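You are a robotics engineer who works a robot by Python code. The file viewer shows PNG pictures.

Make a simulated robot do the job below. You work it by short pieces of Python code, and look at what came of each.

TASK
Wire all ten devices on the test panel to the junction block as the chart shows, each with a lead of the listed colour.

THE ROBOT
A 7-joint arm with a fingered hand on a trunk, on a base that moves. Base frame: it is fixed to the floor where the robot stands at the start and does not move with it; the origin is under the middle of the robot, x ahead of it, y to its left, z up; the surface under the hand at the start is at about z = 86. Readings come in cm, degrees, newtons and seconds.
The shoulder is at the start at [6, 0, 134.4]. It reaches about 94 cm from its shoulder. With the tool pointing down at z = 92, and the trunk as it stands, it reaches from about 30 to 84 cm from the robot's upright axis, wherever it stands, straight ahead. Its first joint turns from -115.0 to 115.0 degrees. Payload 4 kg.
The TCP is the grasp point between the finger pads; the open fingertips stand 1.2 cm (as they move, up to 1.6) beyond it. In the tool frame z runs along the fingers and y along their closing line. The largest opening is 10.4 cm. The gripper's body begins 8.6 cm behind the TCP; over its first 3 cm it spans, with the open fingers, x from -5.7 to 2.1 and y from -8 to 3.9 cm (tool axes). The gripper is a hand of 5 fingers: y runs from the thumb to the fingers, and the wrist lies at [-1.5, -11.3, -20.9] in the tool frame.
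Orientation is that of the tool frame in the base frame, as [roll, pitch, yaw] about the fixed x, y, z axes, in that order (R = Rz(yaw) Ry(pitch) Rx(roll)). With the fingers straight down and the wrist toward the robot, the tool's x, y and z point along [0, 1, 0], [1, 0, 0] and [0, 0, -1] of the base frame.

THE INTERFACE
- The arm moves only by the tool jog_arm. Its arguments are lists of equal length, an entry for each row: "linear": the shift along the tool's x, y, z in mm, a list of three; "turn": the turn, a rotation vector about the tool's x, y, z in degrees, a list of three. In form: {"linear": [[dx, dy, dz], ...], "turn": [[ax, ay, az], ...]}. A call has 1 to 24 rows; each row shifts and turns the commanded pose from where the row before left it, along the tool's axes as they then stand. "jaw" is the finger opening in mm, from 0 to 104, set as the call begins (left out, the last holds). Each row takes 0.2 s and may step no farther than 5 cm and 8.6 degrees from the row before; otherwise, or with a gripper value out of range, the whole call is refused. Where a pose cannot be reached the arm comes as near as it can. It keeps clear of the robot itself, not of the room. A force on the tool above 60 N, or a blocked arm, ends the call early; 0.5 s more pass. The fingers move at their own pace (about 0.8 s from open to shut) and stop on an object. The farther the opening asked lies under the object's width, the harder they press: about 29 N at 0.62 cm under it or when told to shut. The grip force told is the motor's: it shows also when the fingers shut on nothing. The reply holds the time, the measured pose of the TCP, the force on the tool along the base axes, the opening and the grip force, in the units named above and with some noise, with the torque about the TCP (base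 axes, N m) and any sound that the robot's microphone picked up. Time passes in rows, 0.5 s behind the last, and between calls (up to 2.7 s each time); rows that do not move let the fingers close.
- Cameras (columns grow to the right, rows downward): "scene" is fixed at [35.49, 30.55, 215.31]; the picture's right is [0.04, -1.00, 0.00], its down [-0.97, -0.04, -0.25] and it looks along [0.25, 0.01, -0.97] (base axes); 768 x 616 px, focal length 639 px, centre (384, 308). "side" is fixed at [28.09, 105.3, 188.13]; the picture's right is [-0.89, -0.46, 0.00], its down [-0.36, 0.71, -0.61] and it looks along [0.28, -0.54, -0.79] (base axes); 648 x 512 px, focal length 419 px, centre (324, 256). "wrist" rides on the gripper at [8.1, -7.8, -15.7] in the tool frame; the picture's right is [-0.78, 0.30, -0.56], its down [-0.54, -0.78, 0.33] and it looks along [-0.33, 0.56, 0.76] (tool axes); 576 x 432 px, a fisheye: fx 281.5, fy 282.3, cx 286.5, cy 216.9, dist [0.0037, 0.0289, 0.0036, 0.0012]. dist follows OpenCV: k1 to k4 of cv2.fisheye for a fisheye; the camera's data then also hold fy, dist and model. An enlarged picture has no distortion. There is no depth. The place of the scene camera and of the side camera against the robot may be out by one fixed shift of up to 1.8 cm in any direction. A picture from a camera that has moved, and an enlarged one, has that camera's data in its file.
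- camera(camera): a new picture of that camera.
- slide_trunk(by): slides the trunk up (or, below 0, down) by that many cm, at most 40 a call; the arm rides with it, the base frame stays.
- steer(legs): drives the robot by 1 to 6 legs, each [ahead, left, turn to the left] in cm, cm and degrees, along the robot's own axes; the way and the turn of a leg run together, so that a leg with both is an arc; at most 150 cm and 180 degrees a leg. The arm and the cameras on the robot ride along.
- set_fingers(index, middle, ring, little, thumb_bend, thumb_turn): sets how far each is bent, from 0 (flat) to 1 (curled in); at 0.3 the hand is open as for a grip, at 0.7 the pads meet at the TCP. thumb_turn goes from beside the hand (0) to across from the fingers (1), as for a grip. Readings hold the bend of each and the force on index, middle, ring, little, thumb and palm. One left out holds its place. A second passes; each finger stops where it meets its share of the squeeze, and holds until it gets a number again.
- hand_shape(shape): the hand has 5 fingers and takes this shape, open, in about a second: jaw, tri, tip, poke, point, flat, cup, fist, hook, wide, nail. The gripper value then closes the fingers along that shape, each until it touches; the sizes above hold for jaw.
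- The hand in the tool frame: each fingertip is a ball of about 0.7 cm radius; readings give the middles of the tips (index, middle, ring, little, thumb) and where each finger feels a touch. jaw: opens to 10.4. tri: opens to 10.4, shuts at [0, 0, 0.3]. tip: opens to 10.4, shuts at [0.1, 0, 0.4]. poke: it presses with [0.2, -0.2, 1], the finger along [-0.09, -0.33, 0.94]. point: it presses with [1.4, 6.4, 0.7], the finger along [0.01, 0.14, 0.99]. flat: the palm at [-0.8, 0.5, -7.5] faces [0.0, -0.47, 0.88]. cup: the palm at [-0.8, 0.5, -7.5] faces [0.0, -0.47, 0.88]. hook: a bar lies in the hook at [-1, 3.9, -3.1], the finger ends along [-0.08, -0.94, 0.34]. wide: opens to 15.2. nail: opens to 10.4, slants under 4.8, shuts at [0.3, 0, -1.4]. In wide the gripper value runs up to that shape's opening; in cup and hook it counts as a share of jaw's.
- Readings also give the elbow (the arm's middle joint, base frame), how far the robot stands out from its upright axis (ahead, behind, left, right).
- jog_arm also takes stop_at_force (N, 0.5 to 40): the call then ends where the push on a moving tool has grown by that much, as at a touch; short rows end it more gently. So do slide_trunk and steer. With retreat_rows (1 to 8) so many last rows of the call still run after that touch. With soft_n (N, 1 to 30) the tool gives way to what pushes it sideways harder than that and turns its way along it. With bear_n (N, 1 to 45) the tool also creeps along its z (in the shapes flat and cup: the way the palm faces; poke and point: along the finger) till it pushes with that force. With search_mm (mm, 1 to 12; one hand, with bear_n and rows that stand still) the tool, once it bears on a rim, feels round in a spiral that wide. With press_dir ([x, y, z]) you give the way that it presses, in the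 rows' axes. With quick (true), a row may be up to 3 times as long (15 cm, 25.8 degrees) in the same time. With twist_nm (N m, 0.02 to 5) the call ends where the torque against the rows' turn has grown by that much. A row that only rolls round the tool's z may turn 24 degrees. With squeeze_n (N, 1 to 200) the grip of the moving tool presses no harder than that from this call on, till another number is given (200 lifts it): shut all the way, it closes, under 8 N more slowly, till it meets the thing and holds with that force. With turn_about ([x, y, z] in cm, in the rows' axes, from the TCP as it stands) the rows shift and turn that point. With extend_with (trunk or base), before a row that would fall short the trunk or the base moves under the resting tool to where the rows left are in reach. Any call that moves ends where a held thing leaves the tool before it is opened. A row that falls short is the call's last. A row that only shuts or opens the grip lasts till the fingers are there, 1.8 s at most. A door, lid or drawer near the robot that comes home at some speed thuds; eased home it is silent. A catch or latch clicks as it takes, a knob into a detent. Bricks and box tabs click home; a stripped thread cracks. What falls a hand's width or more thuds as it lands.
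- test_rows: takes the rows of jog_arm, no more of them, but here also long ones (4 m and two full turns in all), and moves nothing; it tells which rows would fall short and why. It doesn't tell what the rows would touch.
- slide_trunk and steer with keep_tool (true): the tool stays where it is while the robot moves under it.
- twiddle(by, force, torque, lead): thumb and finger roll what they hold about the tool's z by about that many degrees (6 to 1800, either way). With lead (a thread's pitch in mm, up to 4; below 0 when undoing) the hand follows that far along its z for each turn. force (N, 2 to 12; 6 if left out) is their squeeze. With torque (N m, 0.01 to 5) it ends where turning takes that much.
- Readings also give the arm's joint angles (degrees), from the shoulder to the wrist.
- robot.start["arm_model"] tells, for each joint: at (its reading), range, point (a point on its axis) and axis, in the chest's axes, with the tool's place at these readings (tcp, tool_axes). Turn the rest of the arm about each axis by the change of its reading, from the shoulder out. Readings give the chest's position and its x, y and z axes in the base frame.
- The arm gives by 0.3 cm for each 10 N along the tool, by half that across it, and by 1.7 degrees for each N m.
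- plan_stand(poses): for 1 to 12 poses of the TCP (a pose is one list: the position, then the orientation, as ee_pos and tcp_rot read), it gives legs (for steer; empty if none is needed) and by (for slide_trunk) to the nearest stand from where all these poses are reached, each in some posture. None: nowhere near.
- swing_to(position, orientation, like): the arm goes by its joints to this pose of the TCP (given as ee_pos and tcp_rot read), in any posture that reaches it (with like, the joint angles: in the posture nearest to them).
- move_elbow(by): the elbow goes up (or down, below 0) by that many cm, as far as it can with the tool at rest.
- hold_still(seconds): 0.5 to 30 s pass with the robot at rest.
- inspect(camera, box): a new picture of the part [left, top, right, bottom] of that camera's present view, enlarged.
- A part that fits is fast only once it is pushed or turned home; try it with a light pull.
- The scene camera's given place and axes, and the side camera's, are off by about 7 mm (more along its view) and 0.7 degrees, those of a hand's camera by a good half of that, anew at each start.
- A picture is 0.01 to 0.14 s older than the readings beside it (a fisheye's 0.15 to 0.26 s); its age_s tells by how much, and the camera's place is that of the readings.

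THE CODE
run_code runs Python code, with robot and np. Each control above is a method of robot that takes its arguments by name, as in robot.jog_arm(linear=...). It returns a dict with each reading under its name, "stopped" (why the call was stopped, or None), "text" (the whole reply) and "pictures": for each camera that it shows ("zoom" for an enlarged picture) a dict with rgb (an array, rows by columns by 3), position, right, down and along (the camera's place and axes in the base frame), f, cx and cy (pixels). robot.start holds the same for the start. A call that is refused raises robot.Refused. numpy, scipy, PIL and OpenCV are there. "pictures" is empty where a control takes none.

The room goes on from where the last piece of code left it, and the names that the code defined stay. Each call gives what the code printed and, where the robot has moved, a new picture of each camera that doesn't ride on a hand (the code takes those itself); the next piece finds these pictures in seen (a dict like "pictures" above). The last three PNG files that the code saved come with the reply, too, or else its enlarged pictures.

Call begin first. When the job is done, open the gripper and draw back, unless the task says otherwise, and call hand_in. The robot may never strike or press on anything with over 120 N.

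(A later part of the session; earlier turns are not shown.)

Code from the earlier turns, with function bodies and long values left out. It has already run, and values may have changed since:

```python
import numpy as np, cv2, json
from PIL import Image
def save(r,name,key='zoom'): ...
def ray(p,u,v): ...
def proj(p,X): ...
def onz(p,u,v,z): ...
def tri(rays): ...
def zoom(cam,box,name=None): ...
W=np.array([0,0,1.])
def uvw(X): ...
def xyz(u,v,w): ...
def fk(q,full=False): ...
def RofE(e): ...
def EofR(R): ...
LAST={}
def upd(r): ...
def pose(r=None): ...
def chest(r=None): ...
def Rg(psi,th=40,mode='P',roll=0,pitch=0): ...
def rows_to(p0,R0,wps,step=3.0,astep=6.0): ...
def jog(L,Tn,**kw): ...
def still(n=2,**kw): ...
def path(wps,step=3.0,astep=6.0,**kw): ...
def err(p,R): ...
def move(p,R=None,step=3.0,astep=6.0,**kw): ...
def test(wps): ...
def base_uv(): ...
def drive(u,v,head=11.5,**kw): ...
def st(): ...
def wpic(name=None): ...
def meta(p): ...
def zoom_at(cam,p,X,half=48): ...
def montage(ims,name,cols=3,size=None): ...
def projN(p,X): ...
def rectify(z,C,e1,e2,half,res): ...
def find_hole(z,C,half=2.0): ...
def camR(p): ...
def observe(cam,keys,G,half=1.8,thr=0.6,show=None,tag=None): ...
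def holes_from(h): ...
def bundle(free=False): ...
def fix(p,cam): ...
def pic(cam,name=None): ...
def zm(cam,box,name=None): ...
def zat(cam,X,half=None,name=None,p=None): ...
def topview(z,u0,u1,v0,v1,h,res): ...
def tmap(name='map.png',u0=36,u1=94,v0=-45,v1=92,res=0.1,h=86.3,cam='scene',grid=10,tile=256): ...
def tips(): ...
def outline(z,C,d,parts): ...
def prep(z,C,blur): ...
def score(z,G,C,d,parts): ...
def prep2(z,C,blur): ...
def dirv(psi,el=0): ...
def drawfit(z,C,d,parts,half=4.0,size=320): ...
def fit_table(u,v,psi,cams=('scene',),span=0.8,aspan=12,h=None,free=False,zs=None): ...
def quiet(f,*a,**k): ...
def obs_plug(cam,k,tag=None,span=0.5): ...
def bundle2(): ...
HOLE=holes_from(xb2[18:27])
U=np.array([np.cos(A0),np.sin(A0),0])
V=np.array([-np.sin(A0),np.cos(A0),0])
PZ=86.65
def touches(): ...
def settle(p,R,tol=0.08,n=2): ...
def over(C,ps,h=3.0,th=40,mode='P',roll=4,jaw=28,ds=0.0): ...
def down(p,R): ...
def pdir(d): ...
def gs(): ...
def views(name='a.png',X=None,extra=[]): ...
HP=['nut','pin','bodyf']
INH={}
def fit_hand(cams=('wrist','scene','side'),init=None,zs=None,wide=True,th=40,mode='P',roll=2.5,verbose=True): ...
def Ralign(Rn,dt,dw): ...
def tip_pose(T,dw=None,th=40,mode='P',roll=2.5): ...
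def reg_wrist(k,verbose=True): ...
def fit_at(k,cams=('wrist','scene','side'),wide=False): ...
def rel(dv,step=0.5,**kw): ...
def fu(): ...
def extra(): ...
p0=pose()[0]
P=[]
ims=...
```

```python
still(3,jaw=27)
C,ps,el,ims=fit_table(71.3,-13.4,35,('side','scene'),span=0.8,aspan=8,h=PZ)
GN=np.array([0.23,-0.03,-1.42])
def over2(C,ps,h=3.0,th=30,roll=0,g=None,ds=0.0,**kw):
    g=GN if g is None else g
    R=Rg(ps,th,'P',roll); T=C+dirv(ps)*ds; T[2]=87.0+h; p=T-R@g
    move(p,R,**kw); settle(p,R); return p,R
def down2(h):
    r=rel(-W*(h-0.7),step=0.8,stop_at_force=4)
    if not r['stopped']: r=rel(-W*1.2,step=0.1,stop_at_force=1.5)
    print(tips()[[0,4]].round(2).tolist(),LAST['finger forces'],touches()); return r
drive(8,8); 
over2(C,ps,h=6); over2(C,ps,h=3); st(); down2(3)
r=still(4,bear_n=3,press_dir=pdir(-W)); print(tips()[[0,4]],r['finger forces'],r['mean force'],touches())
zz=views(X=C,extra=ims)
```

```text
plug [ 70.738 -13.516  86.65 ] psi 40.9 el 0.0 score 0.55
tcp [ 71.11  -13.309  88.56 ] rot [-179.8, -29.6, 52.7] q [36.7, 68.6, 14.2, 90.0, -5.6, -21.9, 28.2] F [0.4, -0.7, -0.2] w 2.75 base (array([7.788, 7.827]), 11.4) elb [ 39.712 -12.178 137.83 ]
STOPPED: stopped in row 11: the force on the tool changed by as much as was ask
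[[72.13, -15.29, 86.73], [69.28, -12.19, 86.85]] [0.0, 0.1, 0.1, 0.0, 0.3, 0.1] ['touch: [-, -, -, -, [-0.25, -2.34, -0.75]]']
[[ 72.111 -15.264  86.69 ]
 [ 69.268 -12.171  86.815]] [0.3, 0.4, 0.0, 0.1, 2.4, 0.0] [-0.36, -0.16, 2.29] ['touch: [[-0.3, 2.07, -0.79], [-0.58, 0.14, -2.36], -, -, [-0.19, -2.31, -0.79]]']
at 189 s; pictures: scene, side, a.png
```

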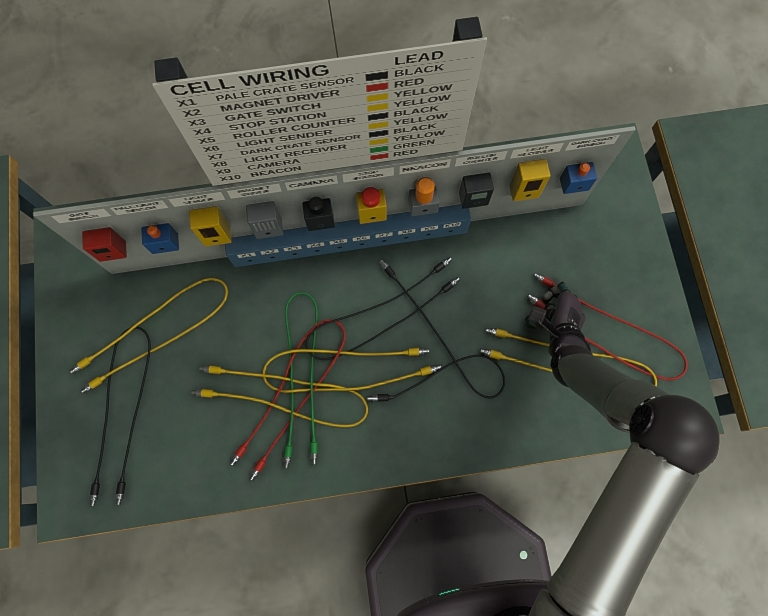

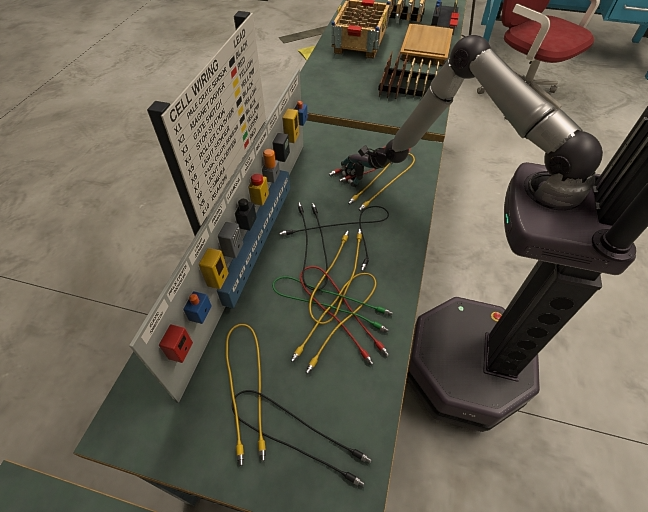

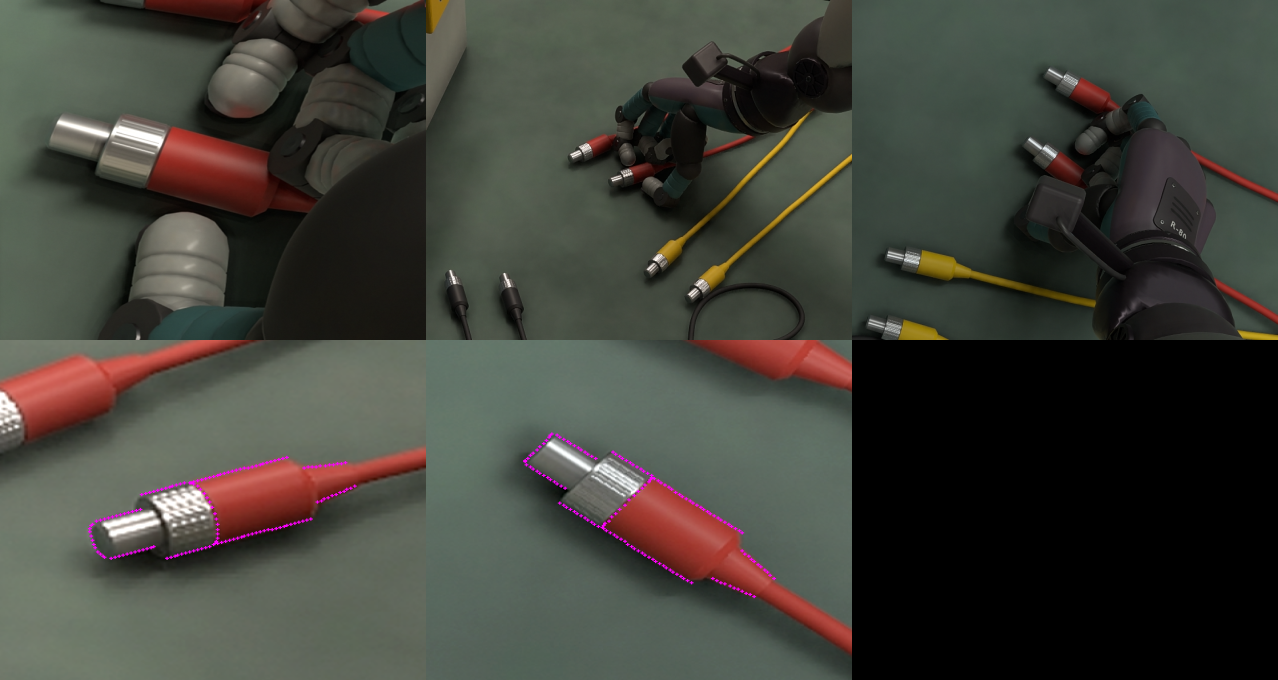

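```python
r=still(6,bear_n=3,press_dir=pdir(-W),jaw=0,squeeze_n=8); gs(); print(tips()[[0,4]])
rel(W*2.5,step=0.8); still(2); gs()
TH=30
def nominal(th,g,roll=0):
    Rn=Rg(0,th,'P',roll); return g.copy(),Rn.T@U
ims=fit_hand(init=nominal(30,GN))
for sq in (8,16,24):
    still(5,jaw=0,squeeze_n=sq); gs(); upd(robot.hold_still(seconds=10)); gs()
    ims+=fit_hand(init=(INH['c'],INH['d']),wide=False)
montage(ims,'a.png',6,(213,213)); zz=views('b.png')
```

```text
t 191.1 w 0.92 ff [11.1, 0.1, 0.0, 0.0, 9.5, 0.0] tips [0.31, 1.05, -1.37] [0.32, -1.43, -1.5] ['touch: [[0.25, 0.8, -1.23], -, -, -, [0.19, -0.89, -1.44]]'] F [-0.33, 0.34, 2.66]
[[ 71.593 -14.349  86.862]
 [ 69.923 -12.516  86.987]]
t 192.8 w 0.88 ff [5.3, 0.0, 0.0, 0.1, 5.3, 0.1] tips [0.4, 1.11, -1.28] [0.16, -1.47, -1.5] ['touch: [[0.4, 0.55, -1.38], -, -, -, [0.31, -0.76, -1.39]]'] F [0.1, 0.31, -0.23]
in hand c [ 0.179 -0.141 -1.249] d [ 0.884 -0.07   0.463] tip [ 72.973 -11.239  89.158] psi 45.0 el 1.8 [0.46, 0.36, 0.49]
t 193.9 w 0.88 ff [5.3, 0.0, 0.1, 0.0, 5.3, 0.0] tips [0.4, 1.11, -1.28] [0.16, -1.47, -1.5] ['touch: [[0.38, 0.64, -1.43], -, -, -, [0.25, -0.77, -1.45]]'] F [-0.16, 0.05, -0.7]
t 203.9 w 0.93 ff [4.9, 0.0, 0.0, 0.0, 4.8, 0.0] tips [0.4, 1.11, -1.28] [0.31, -1.4, -1.43] ['touch: [[0.33, 0.62, -1.39], -, -, -, [0.33, -0.8, -1.37]]'] F [-0.09, -0.09, -0.21]
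in hand c [ 0.218 -0.173 -1.273] d [ 0.887 -0.038  0.459] tip [ 73.039 -11.272  89.204] psi 43.2 el 2.1 [0.47, 0.35, 0.5]
t 205.0 w 0.92 ff [7.3, 0.1, 0.0, 0.0, 7.2, 0.1] tips [0.32, 1.11, -1.38] [0.31, -1.4, -1.43] ['touch: [[0.23, 0.61, -1.4], -, -, -, [0.34, -0.87, -1.37]]'] F [-0.04, -0.15, -0.33]
t 215.0 w 0.87 ff [7.0, 0.0, 0.0, 0.0, 7.0, 0.0] tips [0.29, 1.1, -1.22] [0.34, -1.37, -1.53] ['touch: [[0.45, 0.59, -1.37], -, -, -, [0.25, -0.79, -1.44]]'] F [-0.01, -0.04, -0.14]
in hand c [ 0.237 -0.163 -1.296] d [ 0.89  -0.022  0.456] tip [ 73.085 -11.317  89.236] psi 42.3 el 2.4 [0.48, 0.34, 0.51]
t 216.1 w 0.83 ff [9.2, 0.0, 0.1, 0.0, 9.1, 0.0] tips [0.29, 1.1, -1.22] [0.32, -1.4, -1.44] ['touch: [[0.19, 0.66, -1.39], -, -, -, [0.29, -0.79, -1.51]]'] F [-0.33, 0.01, 0.36]
t 226.1 w 0.84 ff [10.0, 0.1, 0.1, 0.0, 10.0, 0.0] tips [0.44, 1.1, -1.34] [0.32, -1.4, -1.44] ['touch: [[0.41, 0.61, -1.35], -, -, -, [0.33, -0.82, -1.45]]'] F [0.07, 0.02, -0.24]
in hand c [ 0.213 -0.156 -1.324] d [ 0.884 -0.065  0.463] tip [ 72.971 -11.244  89.231] psi 44.7 el 1.9 [0.46, 0.34, 0.49]
at 226 s; pictures: scene, side, a.png, b.png
```

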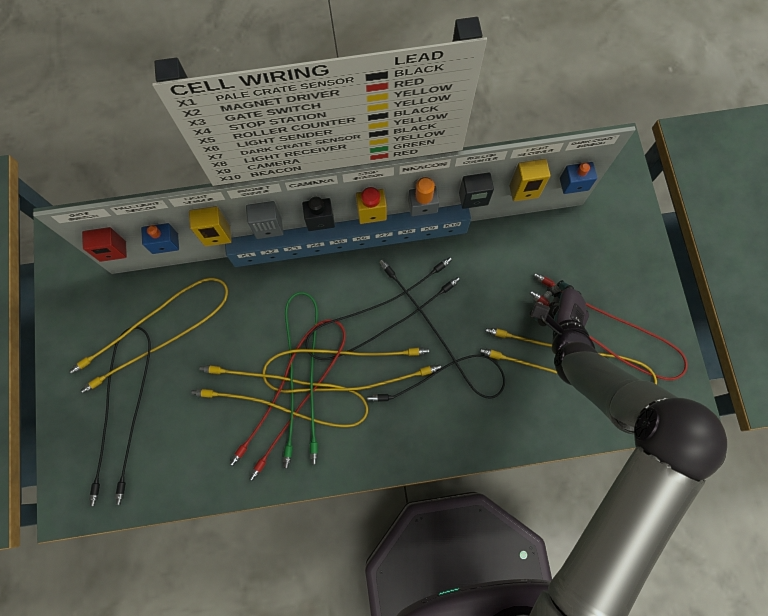

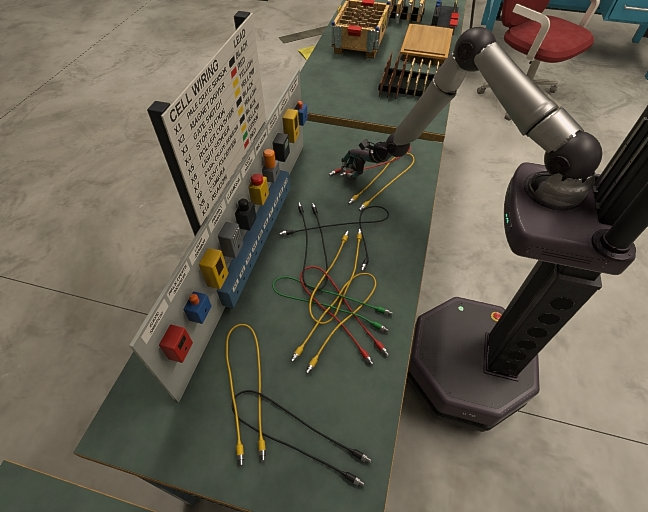

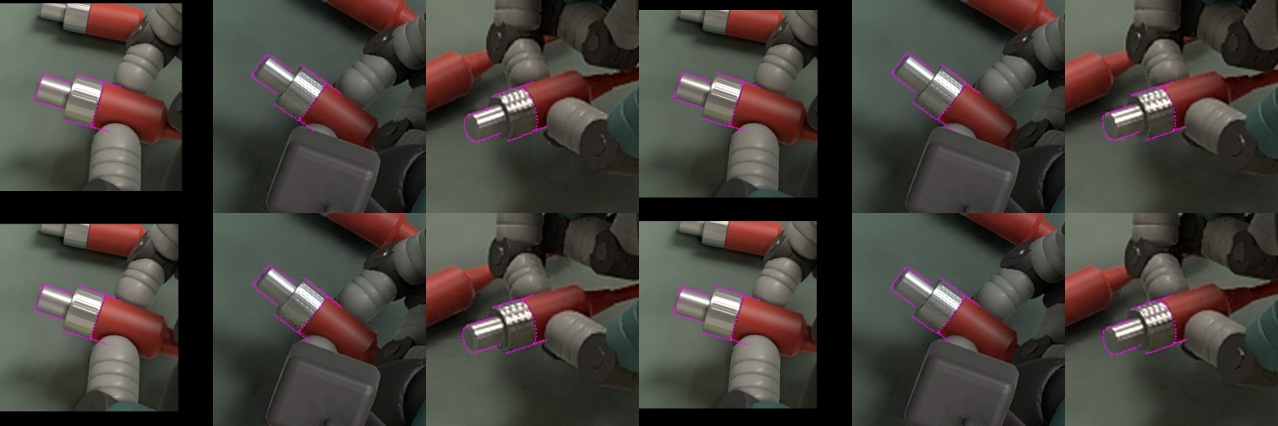

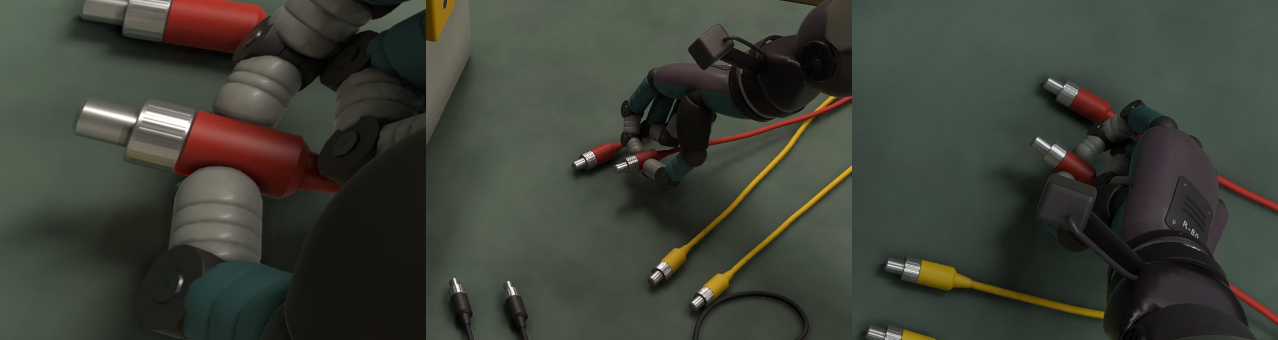

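```python
pw=pic('wrist'); Rc=camR(pw); Pc=pw['position']
def drawbox(z,c,R,hs):
    im=z['rgb'].copy(); im=np.clip((im/255.)**0.6*275,0,255).astype(np.uint8)
    import itertools
    S=np.array(list(itertools.product([-1,1],repeat=3))); P=np.array(projN(z,c+(S*hs)@R.T)).T
    for i in range(8):
        for j in range(i):
            if np.abs(S[i]-S[j]).sum()==2: cv2.line(im,tuple(P[i].astype(int)),tuple(P[j].astype(int)),(255,0,255),1)
    return im
za=zat('scene',Pc,half=32); zb=zat('side',Pc,half=27)
montage([drawbox(z,Pc-Rc[:,2]*1.5,Rc,np.array([1.6,1.6,1.5])) for z in (za,zb)],'a.png',2,(640,512))
# device outlines on the face plane
z=zm('scene',[300,150,620,270]); im,n=rectify(z,xyz(87.77,4,106),-V,-W,30,0.05)
im=np.clip((im/255.)**0.7*275,0,255).astype(np.uint8)[n-260:n+380]
for zz_ in range(90,119,2):
    y=int(260+(106-zz_)/0.05); cv2.line(im,(0,y),(30,y),(255,255,255),1); cv2.putText(im,str(zz_),(32,y+4),0,0.45,(255,255,255),1)
for v in range(-25,35,5):
    x=int(n+(4-v)/0.05); cv2.putText(im,str(v),(x-8,635),0,0.45,(255,255,255),1)
Image.fromarray(im).save('b.png')
```

```text
at 226 s; pictures: a.png, b.png
```

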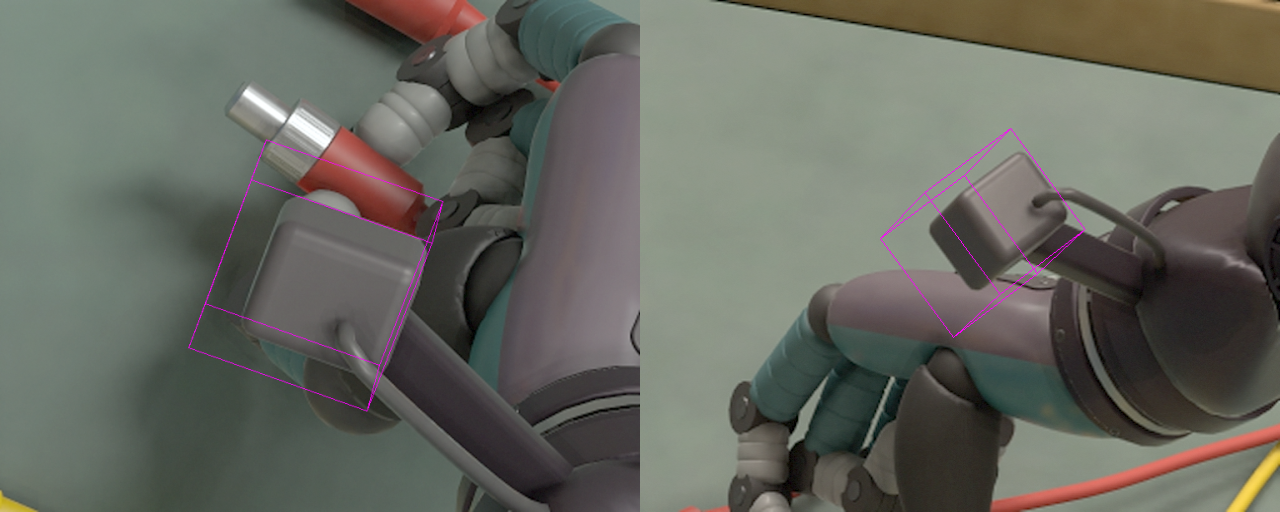

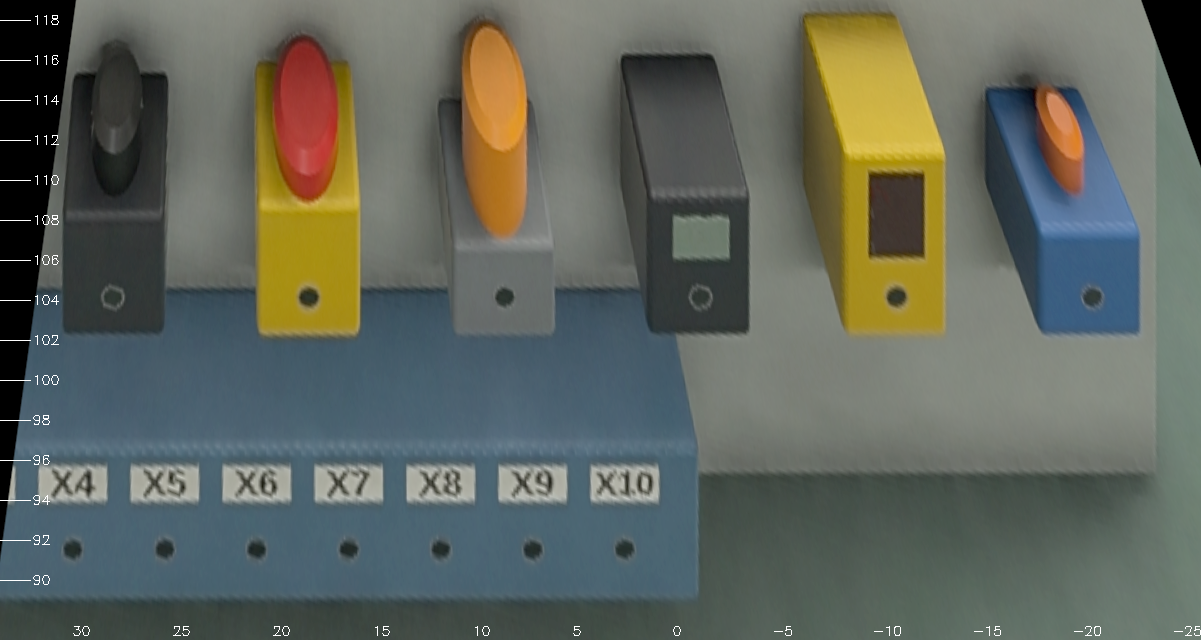

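```python
import itertools
_c=pic('wrist'); _p,_R=pose(); _Rc=_R.T@camR(_c); _cc=_R.T@(_c['position']-_p)-_Rc[:,2]*1.3
CAMBOX=_cc+(np.array(list(itertools.product([-1,1],repeat=3)))*[1.4,1.4,1.0])@_Rc.T
def camclear(p,R):
    X=np.array([uvw(p+R@c) for c in CAMBOX]); return 'cam: gap to face %.1f, v %.1f..%.1f, z %.1f..%.1f'%(87.77-X[:,0].max(),X[:,1].min(),X[:,1].max(),X[:,2].min(),X[:,2].max())
def tpose(T,roll=0,dw=None): return tip_pose(T,dw,th=30,roll=roll)
for roll in (0,-7): print(roll,camclear(*tpose(HOLE['X10']+U*1.08,roll)))
ROLL=-7
still(3,jaw=0,squeeze_n=18)
rel(W*2.5,step=0.8)
p,R=tpose(HOLE['X10']-U*2.0,ROLL)
print(test([(p-U*4+W*1,R),(p,R),(p+U*3.2,R)]))
path([(p-U*4+W*1,R),(p,R)],step=1.2,astep=4); still(2); st(); gs()
ims=fit_at('X10',wide=True)
def align(k,gap,roll,n=3,tol=0.05,cams=('wrist','scene','side')):
    ims=[]
    for i in range(n):
        p,R=tpose(HOLE[k]-U*gap,roll); move(p,R,step=0.5,astep=3); still(2)
        ims=fit_at(k,cams); p,R=pose(); e=uvw(p+R@(INH['c']+INH['d']*3.18)-HOLE[k]); d=uvw(R@INH['d'])
        if np.hypot(e[1],e[2])<tol and np.hypot(d[1],d[2])<0.04: break
    return ims
ims+=align('X10',0.6,ROLL)
montage(ims,'a.png',3)
```

```text
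0 cam: gap to face -0.6, v 8.9..12.9, z 106.7..110.3
-7 cam: gap to face -0.6, v 11.0..14.9, z 105.5..109.3
every row is in reach
fingertips at the last pose, as now bent (base frame): [[83.8, 19.0, 91.7], [80.4, 20.3, 95.1], [78.6, 20.1, 94.8], [77.3, 20.0, 94.7], [83.4, 21.4, 91.7]]
tcp [83.12   2.434 90.27 ] rot [172.1, -28.2, 11.6] q [-9.5, 80.2, -1.8, 54.0, 113.1, -52.6, -22.0] F [0.5, 0.5, -0.2] w 0.83 base (array([7.788, 7.827]), 11.4) elb [ 47.879  13.323 131.04 ]
t 233.5 w 0.83 ff [9.0, 0.0, 0.0, 0.0, 8.9, 0.0] tips [0.26, 1.12, -1.27] [0.24, -1.39, -1.51] ['touch: [[0.37, 0.59, -1.37], -, -, -, [0.3, -0.77, -1.32]]'] F [0.27, 0.36, -0.19]
wrist reg [-0.123 -0.039 -0.01 ] score 0.96
in hand c [ 0.11  -0.208 -1.26 ] d [ 0.875 -0.071  0.479] tip [85.822  2.818 91.355] psi 0.1 el -0.8 [0.48, 0.6, 0.41]
  tip - hole [-1.943  0.061 -0.113]
wrist reg [-0.066  0.084 -0.064] score 0.51
in hand c [ 0.218 -0.168 -1.307] d [ 0.864 -0.059  0.499] tip [87.221  2.641 91.328] psi -0.7 el -1.1 [0.35, 0.57, 0.34]
  tip - hole [-0.544 -0.116 -0.139]
wrist reg [ 0.132  0.127 -0.051] score 0.60
in hand c [ 0.149 -0.157 -1.299] d [ 0.874 -0.059  0.482] tip [87.116  2.832 91.585] psi -0.1 el 0.9 [0.37, 0.59, 0.41]
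  tip - hole [-0.649  0.075  0.117]
wrist reg [ 0.066  0.149 -0.076] score 0.51
in hand c [ 0.311 -0.226 -1.279] d [ 0.867 -0.05   0.496] tip [87.161  2.687 91.573] psi -0.7 el -0.7 [0.37, 0.59, 0.37]
  tip - hole [-0.604 -0.07   0.105]
at 237 s; pictures: scene, side, a.png
```

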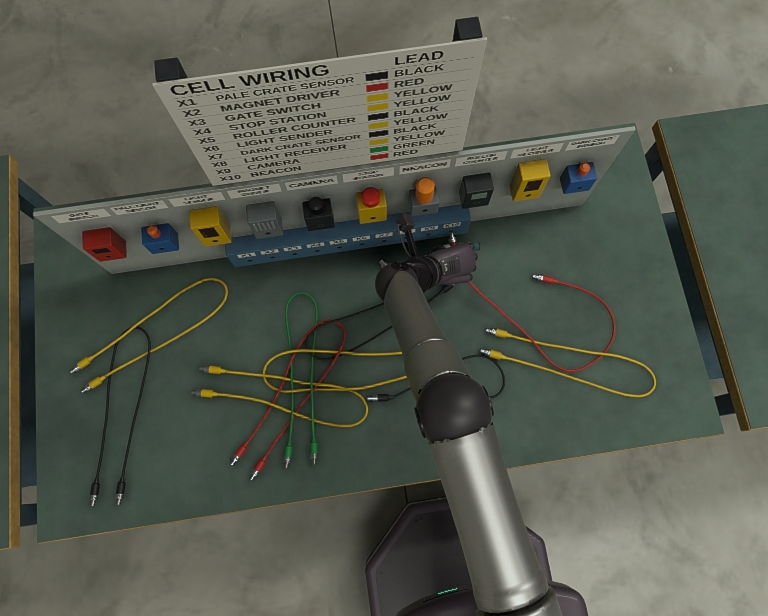

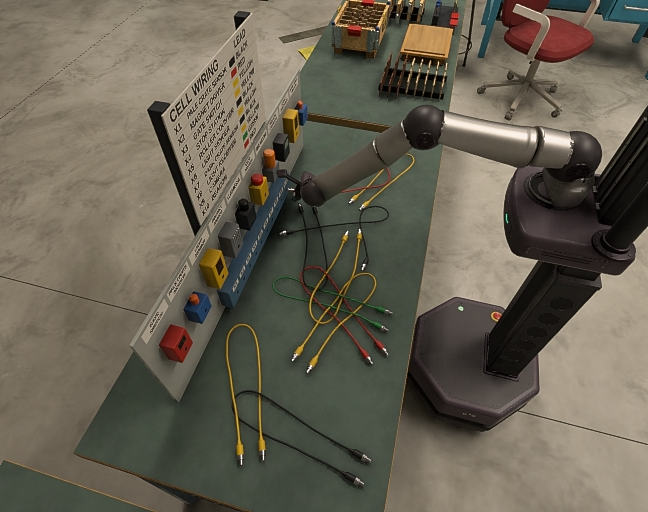

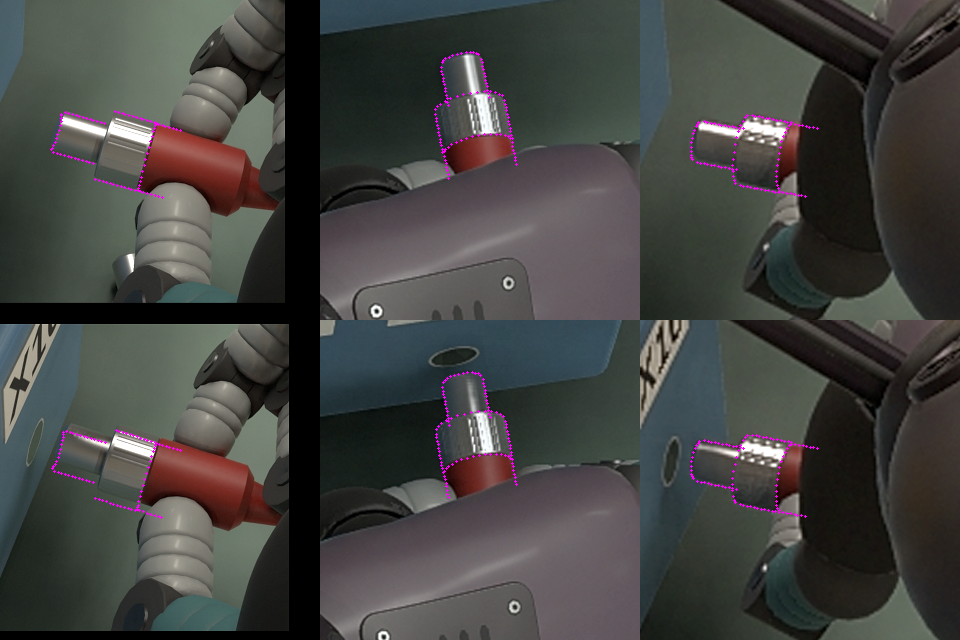

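```python
def meas(k,cams=('scene','side')):
    ims,s=quiet(fit_at,k,cams); p,R=pose(); e=uvw(p+R@(INH['c']+INH['d']*3.18)-HOLE[k]); d=uvw(R@INH['d'])
    print('tip-hole',e,'dir %.1f %.1f'%tuple(np.degrees(d[1:])),'tcp',uvw(p),LAST['tcp_rot'],s[s.find('] [',s.find('el '))+1:].split('\n')[0][-20:] if 0 else s.split('\n')[-3].split('el ')[-1]); return e,ims
for i in range(2): still(2); meas('X10')
for dv in [W*0.1,-W*0.1,-W*0.1,V*0.1,-V*0.1,-U*0.2,U*0.2]:
    rel(dv); still(2); print(uvw(dv),end=' '); meas('X10')
```

```text
tip-hole [-0.59  -0.071  0.04 ] dir -1.0 -1.5 tcp [84.318  2.348 90.38 ] [172.3, -29.3, 12.2] -1.5 [0.59, 0.39]
tip-hole [-0.591 -0.065  0.045] dir -0.8 -1.7 tcp [84.318  2.348 90.38 ] [172.3, -29.3, 12.2] -1.7 [0.59, 0.39]
[0.  0.  0.1] tip-hole [-0.592 -0.064  0.156] dir -0.7 -1.2 tcp [84.484  2.262 90.46 ] [172.4, -29.3, 12.1] -1.2 [0.59, 0.4]
[ 0.   0.  -0.1] tip-hole [-0.592 -0.061 -0.003] dir -0.7 -1.4 tcp [84.483  2.211 90.34 ] [172.4, -29.3, 12.1] -1.4 [0.59, 0.39]
[ 0.   0.  -0.1] tip-hole [-0.601 -0.061 -0.082] dir -0.9 -1.3 tcp [84.415  2.327 90.32 ] [172.4, -29.3, 12.1] -1.3 [0.6, 0.39]
[-0.   0.1  0. ] tip-hole [-0.586  0.048 -0.071] dir -0.8 -1.0 tcp [84.502  2.401 90.32 ] [172.3, -29.3, 12.2] -1.0 [0.6, 0.39]
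[ 0.  -0.1 -0. ] tip-hole [-0.506 -0.076 -0.059] dir -0.9 -0.8 tcp [84.493  2.26  90.2  ] [172.4, -29.3, 12.1] -0.8 [0.58, 0.38]
[-0.2 -0.  -0. ] tip-hole [-0.846 -0.106  0.065] dir -0.9 -0.8 tcp [84.156  2.31  90.35 ] [172.4, -29.3, 12.1] -0.8 [0.63, 0.42]
[0.2 0.  0. ] tip-hole [-0.634 -0.03  -0.057] dir -0.8 -0.5 tcp [84.475  2.417 90.24 ] [172.2, -29.2, 12.2] -0.5 [0.62, 0.38]
at 246 s; pictures: scene, side, 649_zoom.png, 652_zoom.png, 653_zoom.png
```

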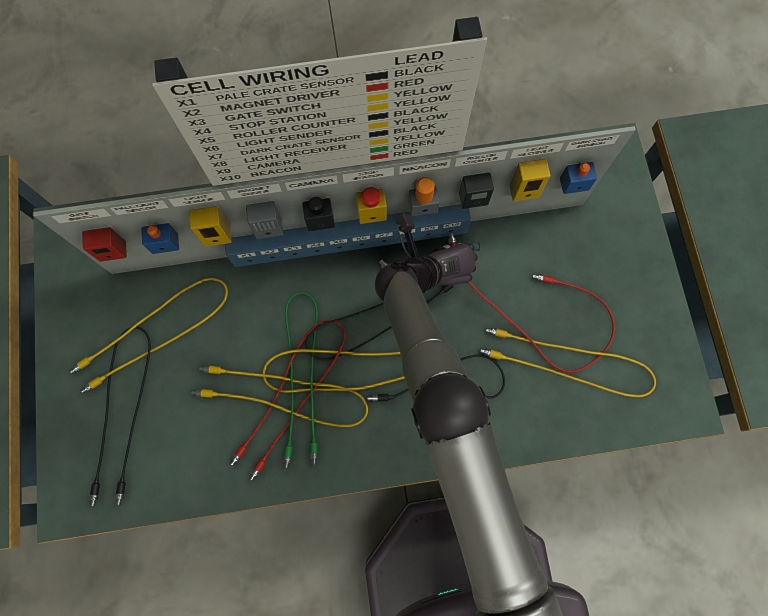

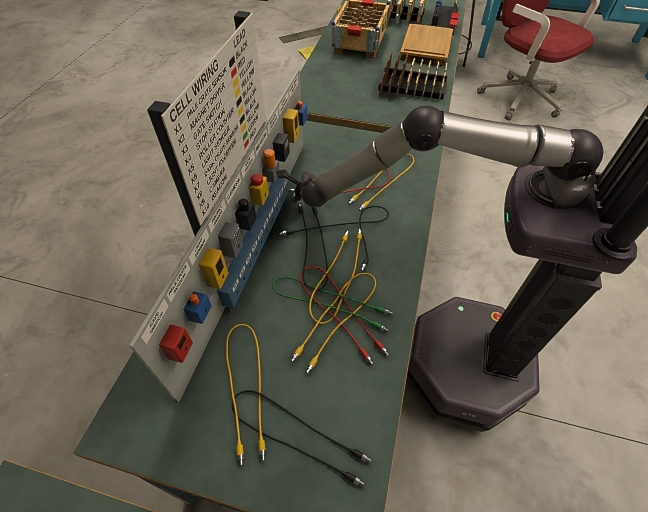

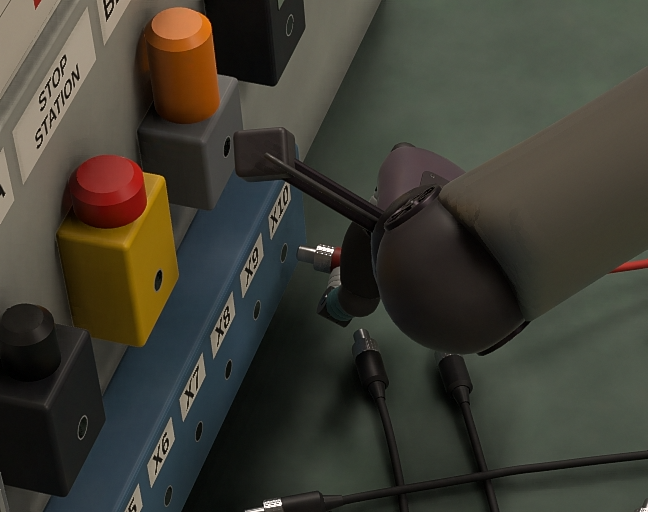

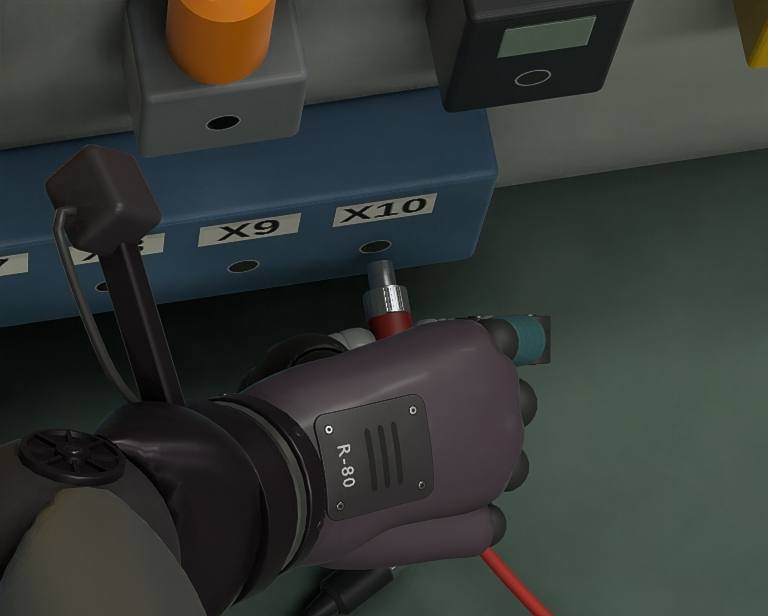

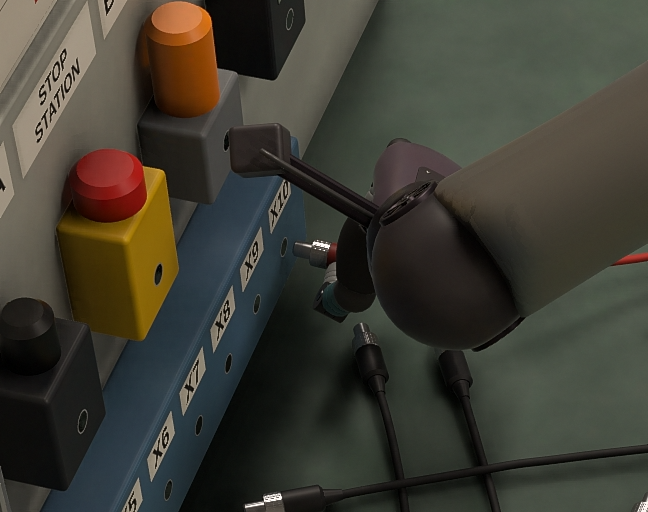

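```python
rel(V*0.03+W*0.04); still(2)
f0=fu(); s=0
for dstep in (0.5,0.3,0.3,0.3,0.3):
    r=rel(U*dstep,step=0.05,stop_at_force=4); x1=extra(); still(3); s+=dstep
    print(round(s,2),uvw(pose()[0]),fu(),LAST['finger forces'],x1,extra())
    if r['stopped']: break
zz=views(X=HOLE['X10']-U*1.5)
```

```text
0.5 [84.837  2.291 90.37 ] [-0.223 -0.138 -0.08 ] [8.3, 0.1, 0.0, 0.1, 8.3, 0.0] [] []
0.8 [85.237  2.248 90.43 ] [-1.266  0.345 -0.47 ] [8.9, 0.1, 0.0, 0.0, 9.0, 0.1] [] []
STOPPED: stopped in row 6: the force on the tool changed by as much as was aske
1.1 [85.294  2.328 90.36 ] [-0.203 -0.142  0.25 ] [9.3, 0.0, 0.0, 0.0, 9.3, 0.1] ["stopped in row 6: the force on the tool changed by as much as was asked; the commanded pose now lies on the row's line, as far along as the tool got"] []
at 255 s; pictures: scene, side, a.png
```

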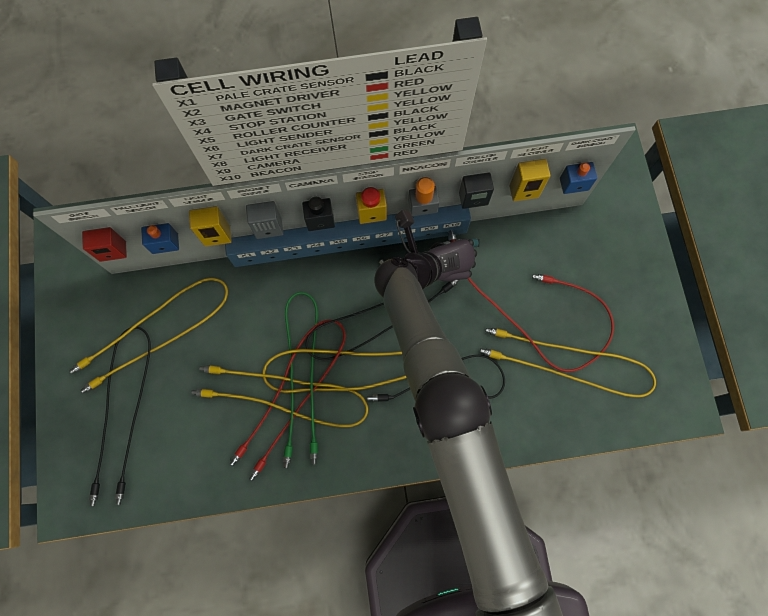

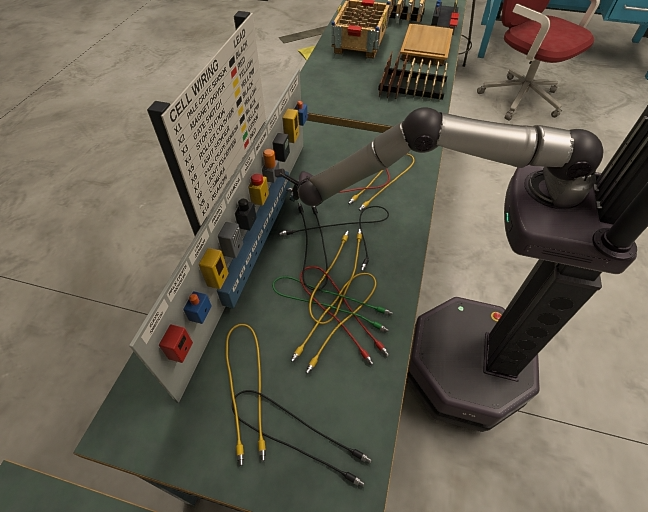

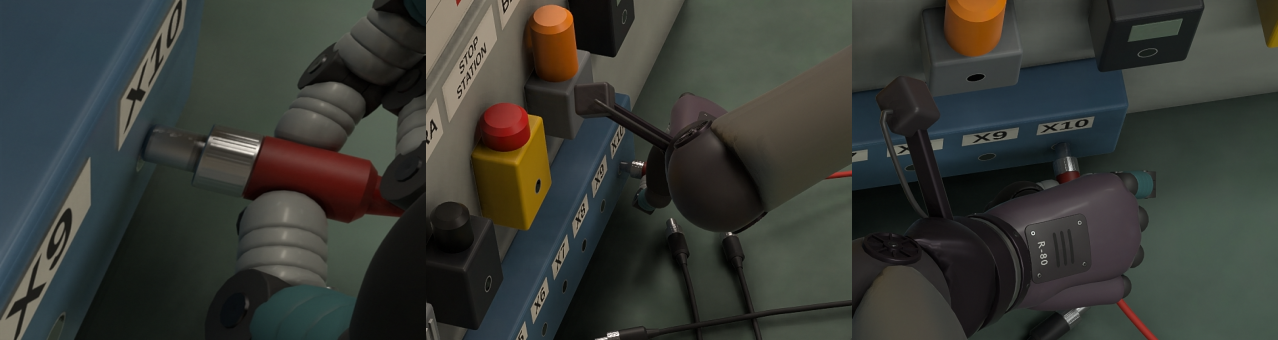

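```python
def crop(z,X,half=2.0,size=420,circ=None):
    sc_=z['f']/abs((X-z['position'])@z['along']); c=np.array(projN(z,X)); k=size/(2*half*sc_)
    M=np.array([[k,0,size/2-k*c[0]],[0,k,size/2-k*c[1]]]); im=cv2.warpAffine(z['rgb'],M,(size,size),flags=cv2.INTER_CUBIC)
    im=np.clip((im/255.)**0.65*290,0,255).astype(np.uint8)
    if circ is not None:
        a=np.linspace(0,2*np.pi,25)[:,None]
        for q in np.array(projN(z,circ+0.55*(V*np.cos(a)+W*np.sin(a)))).T@M[:,:2].T+M[:,2]: cv2.circle(im,(int(round(q[0])),int(round(q[1]))),1,(0,255,0),-1)
    return im
def close(k,half=2.0,circ=True,size=420): return [crop(zat(c,HOLE[k]-U*0.8),HOLE[k]-U*0.8,half,size,circ=HOLE[k] if circ else None) for c in ('wrist','scene','side')]
a=close('X10'); e,ims=meas('X10')
montage(a+ims,'a.png',3)
```

```text
tip-hole [-0.002 -0.091  0.016] dir 0.3 -2.2 tcp [85.294  2.328 90.36 ] [172.4, -29.3, 12.1] -2.2 [0.43, 0.34]
at 255 s; pictures: a.png
```

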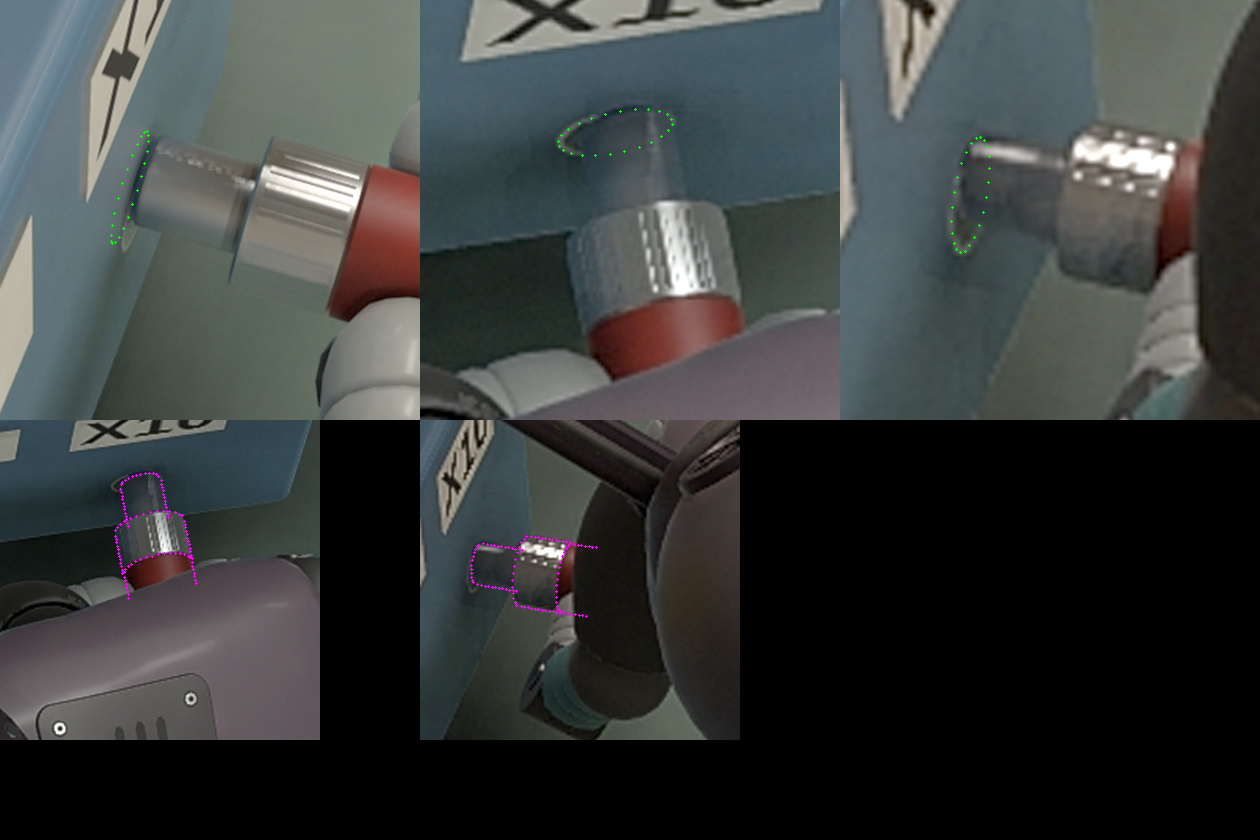

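```python
rel(-U*0.15+V*0.09); still(2); e,ims=meas('X10')
if np.hypot(e[1],e[2])>0.03:
    rel(-V*e[1]-W*e[2]); still(2); e,ims=meas('X10')
s=0
for dstep in (0.3,0.3,0.3,0.3,0.3):
    r=rel(U*dstep,step=0.05,stop_at_force=4); x1=extra(); still(3); s+=dstep
    print(round(s,2),uvw(pose()[0]),fu(),LAST['finger forces'],x1,extra())
    if r['stopped']: break
a=close('X10'); montage(a,'a.png',3)
```

```text
tip-hole [-0.113 -0.057  0.027] dir 0.0 -2.4 tcp [85.073  2.344 90.4  ] [172.4, -29.3, 12.1] -2.4 [0.47, 0.29]
tip-hole [-0.075  0.056 -0.026] dir 0.6 -1.2 tcp [85.232  2.423 90.32 ] [172.3, -29.3, 12.1] -1.2 [0.47, 0.3]
0.3 [85.455  2.56  90.35 ] [-0.695 -1.622 -0.96 ] [9.0, 0.0, 0.0, 0.0, 7.7, 0.0] [] []
0.6 [85.467  2.323 90.27 ] [-2.71  -2.419 -0.37 ] [17.6, 0.0, 0.0, 0.0, 15.4, 0.0] [] []
STOPPED: stopped in row 6: the force on the tool changed by as much as was aske
0.9 [85.692  2.276 90.3  ] [-1.67  -3.953 -0.86 ] [18.4, 0.0, 0.1, 0.0, 14.8, 0.0] ["stopped in row 6: the force on the tool changed by as much as was asked; the commanded pose now lies on the row's line, as far along as the tool got"] []
at 264 s; pictures: scene, side, a.png
```

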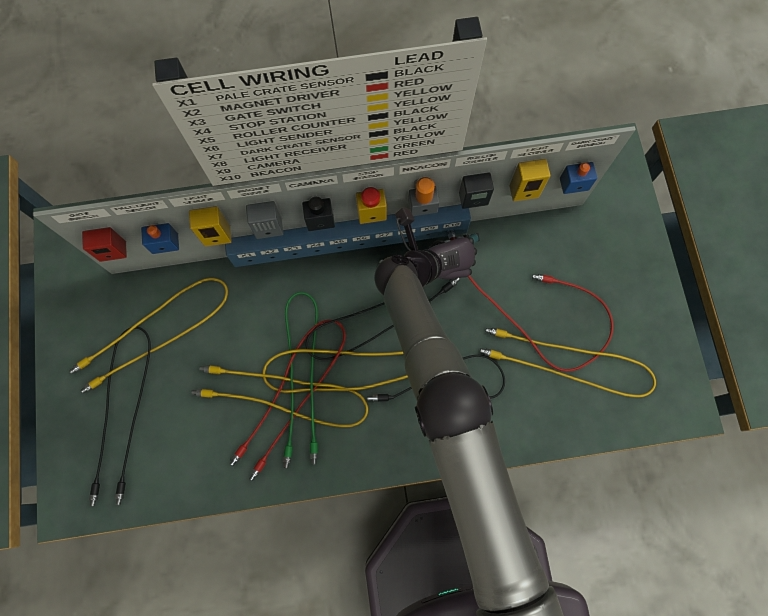

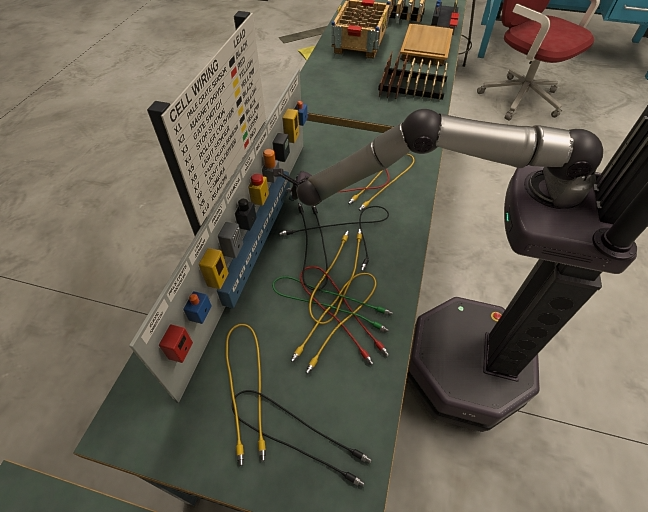

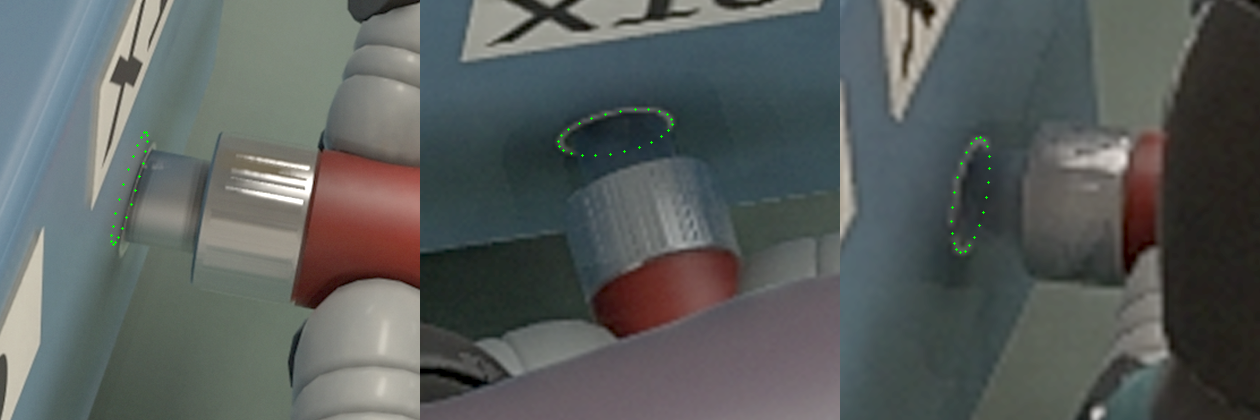

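```python
gs(); print(tips()[[0,4]], LAST['finger_force'],LAST['bend'])
HP_=HP; HP=['nut','bodyf']
ims=fit_at('X10',('scene','side'),wide=True); HP=HP_
zw=zat('wrist',HOLE['X10']-U*2.5,half=70)
montage(ims+[cv2.resize(zw['rgb'],(480,480))],'a.png',3)
```

```text
t 263.9 w 0.71 ff [18.4, 0.0, 0.1, 0.0, 14.8, 0.0] tips [0.63, 1.0, -1.31] [0.09, -1.15, -1.57] ['touch: [[0.72, 0.65, -1.1], -, -, -, [0.23, -0.67, -1.45]]'] F [-0.83, -4.21, -0.86]
[[85.55   1.458 91.857]
 [85.082  3.621 91.571]] 17.8 [0.74, 1.0, 1.0, 1.0, 0.5, 1.0]
in hand c [ 0.048  0.004 -1.494] d [ 0.834 -0.157  0.53 ] tip [88.171  2.752 91.391] psi 5.2 el -4.1 [0.43, 0.36]
  tip - hole [ 0.406 -0.005 -0.077]
at 264 s; pictures: a.png
```

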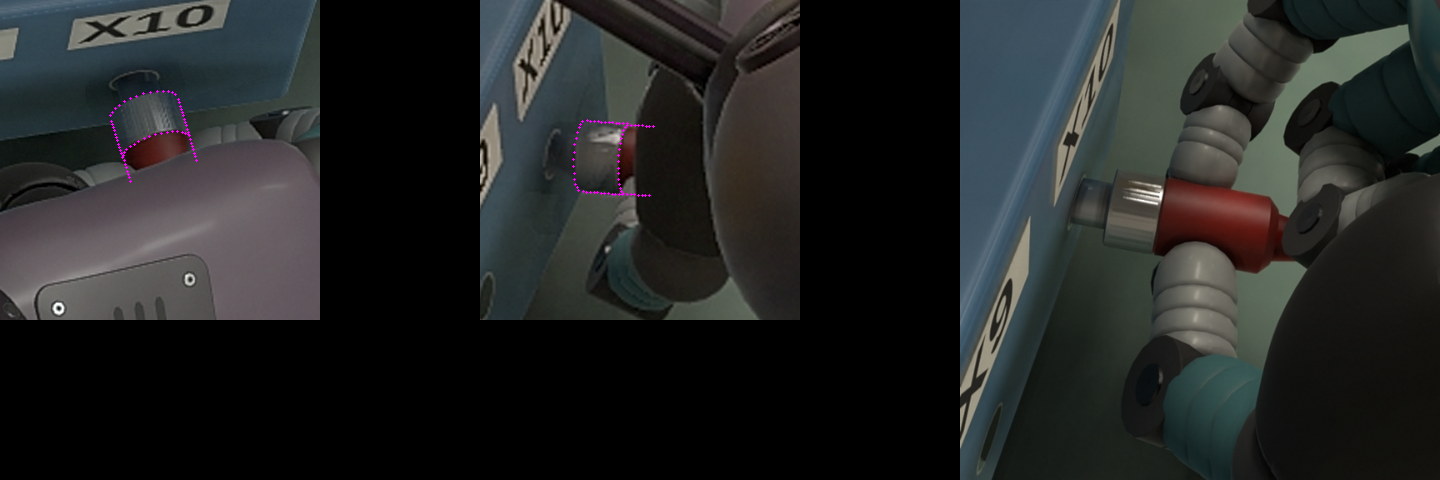

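```python
def fit_nut(k,cams=('scene','side'),wide=False,show=True):
    global HP
    HP_=HP; HP=['nut','bodyf']
    try: ims,s=quiet(fit_at,k,cams,wide)
    finally: HP=HP_
    p,R=pose(); C=p+R@INH['c']; d=R@INH['d']; e=uvw(C+d*3.18-HOLE[k]); b=uvw(C-HOLE[k])
    if show: print('tip-hole',e,'body',b[1:],'dir %.1f %.1f'%tuple(np.degrees(uvw(d)[1:])),s.split('\n')[-3].split('el ')[-1])
    return e,b,ims
def fs(): 
    t=tips(); print('F',fu(),'ff',LAST['finger forces'][0],LAST['finger forces'][4],LAST['finger forces'][1],'shear %.2f %.2f'%(t[0][0]-t[4][0],t[0][2]-t[4][2]),'tcp',uvw(pose()[0]),extra())
still(4,jaw=0,squeeze_n=7); fs(); e,b,ims=fit_nut('X10')
rel(-V*b[1]-W*b[2],step=0.05); still(2); fs(); e,b,ims2=fit_nut('X10')
montage(ims+ims2,'a.png',4)
```

```text
F [-1.616 -2.217 -0.5  ] ff 5.5 5.2 0.0 shear 0.13 0.03 tcp [85.624  2.341 90.49 ] []
tip-hole [ 0.427  0.019 -0.044] body [0.021 0.086] dir -0.0 -2.3 -2.3 [0.52, 0.3]
F [-0.544 -0.602  0.43 ] ff 5.4 5.1 0.0 shear 0.13 0.03 tcp [85.705  2.437 90.38 ] []
tip-hole [ 0.438 -0.018 -0.059] body [ 0.034 -0.014] dir -0.9 -0.8 -0.8 [0.53, 0.32]
at 267 s; pictures: scene, side, a.png
```

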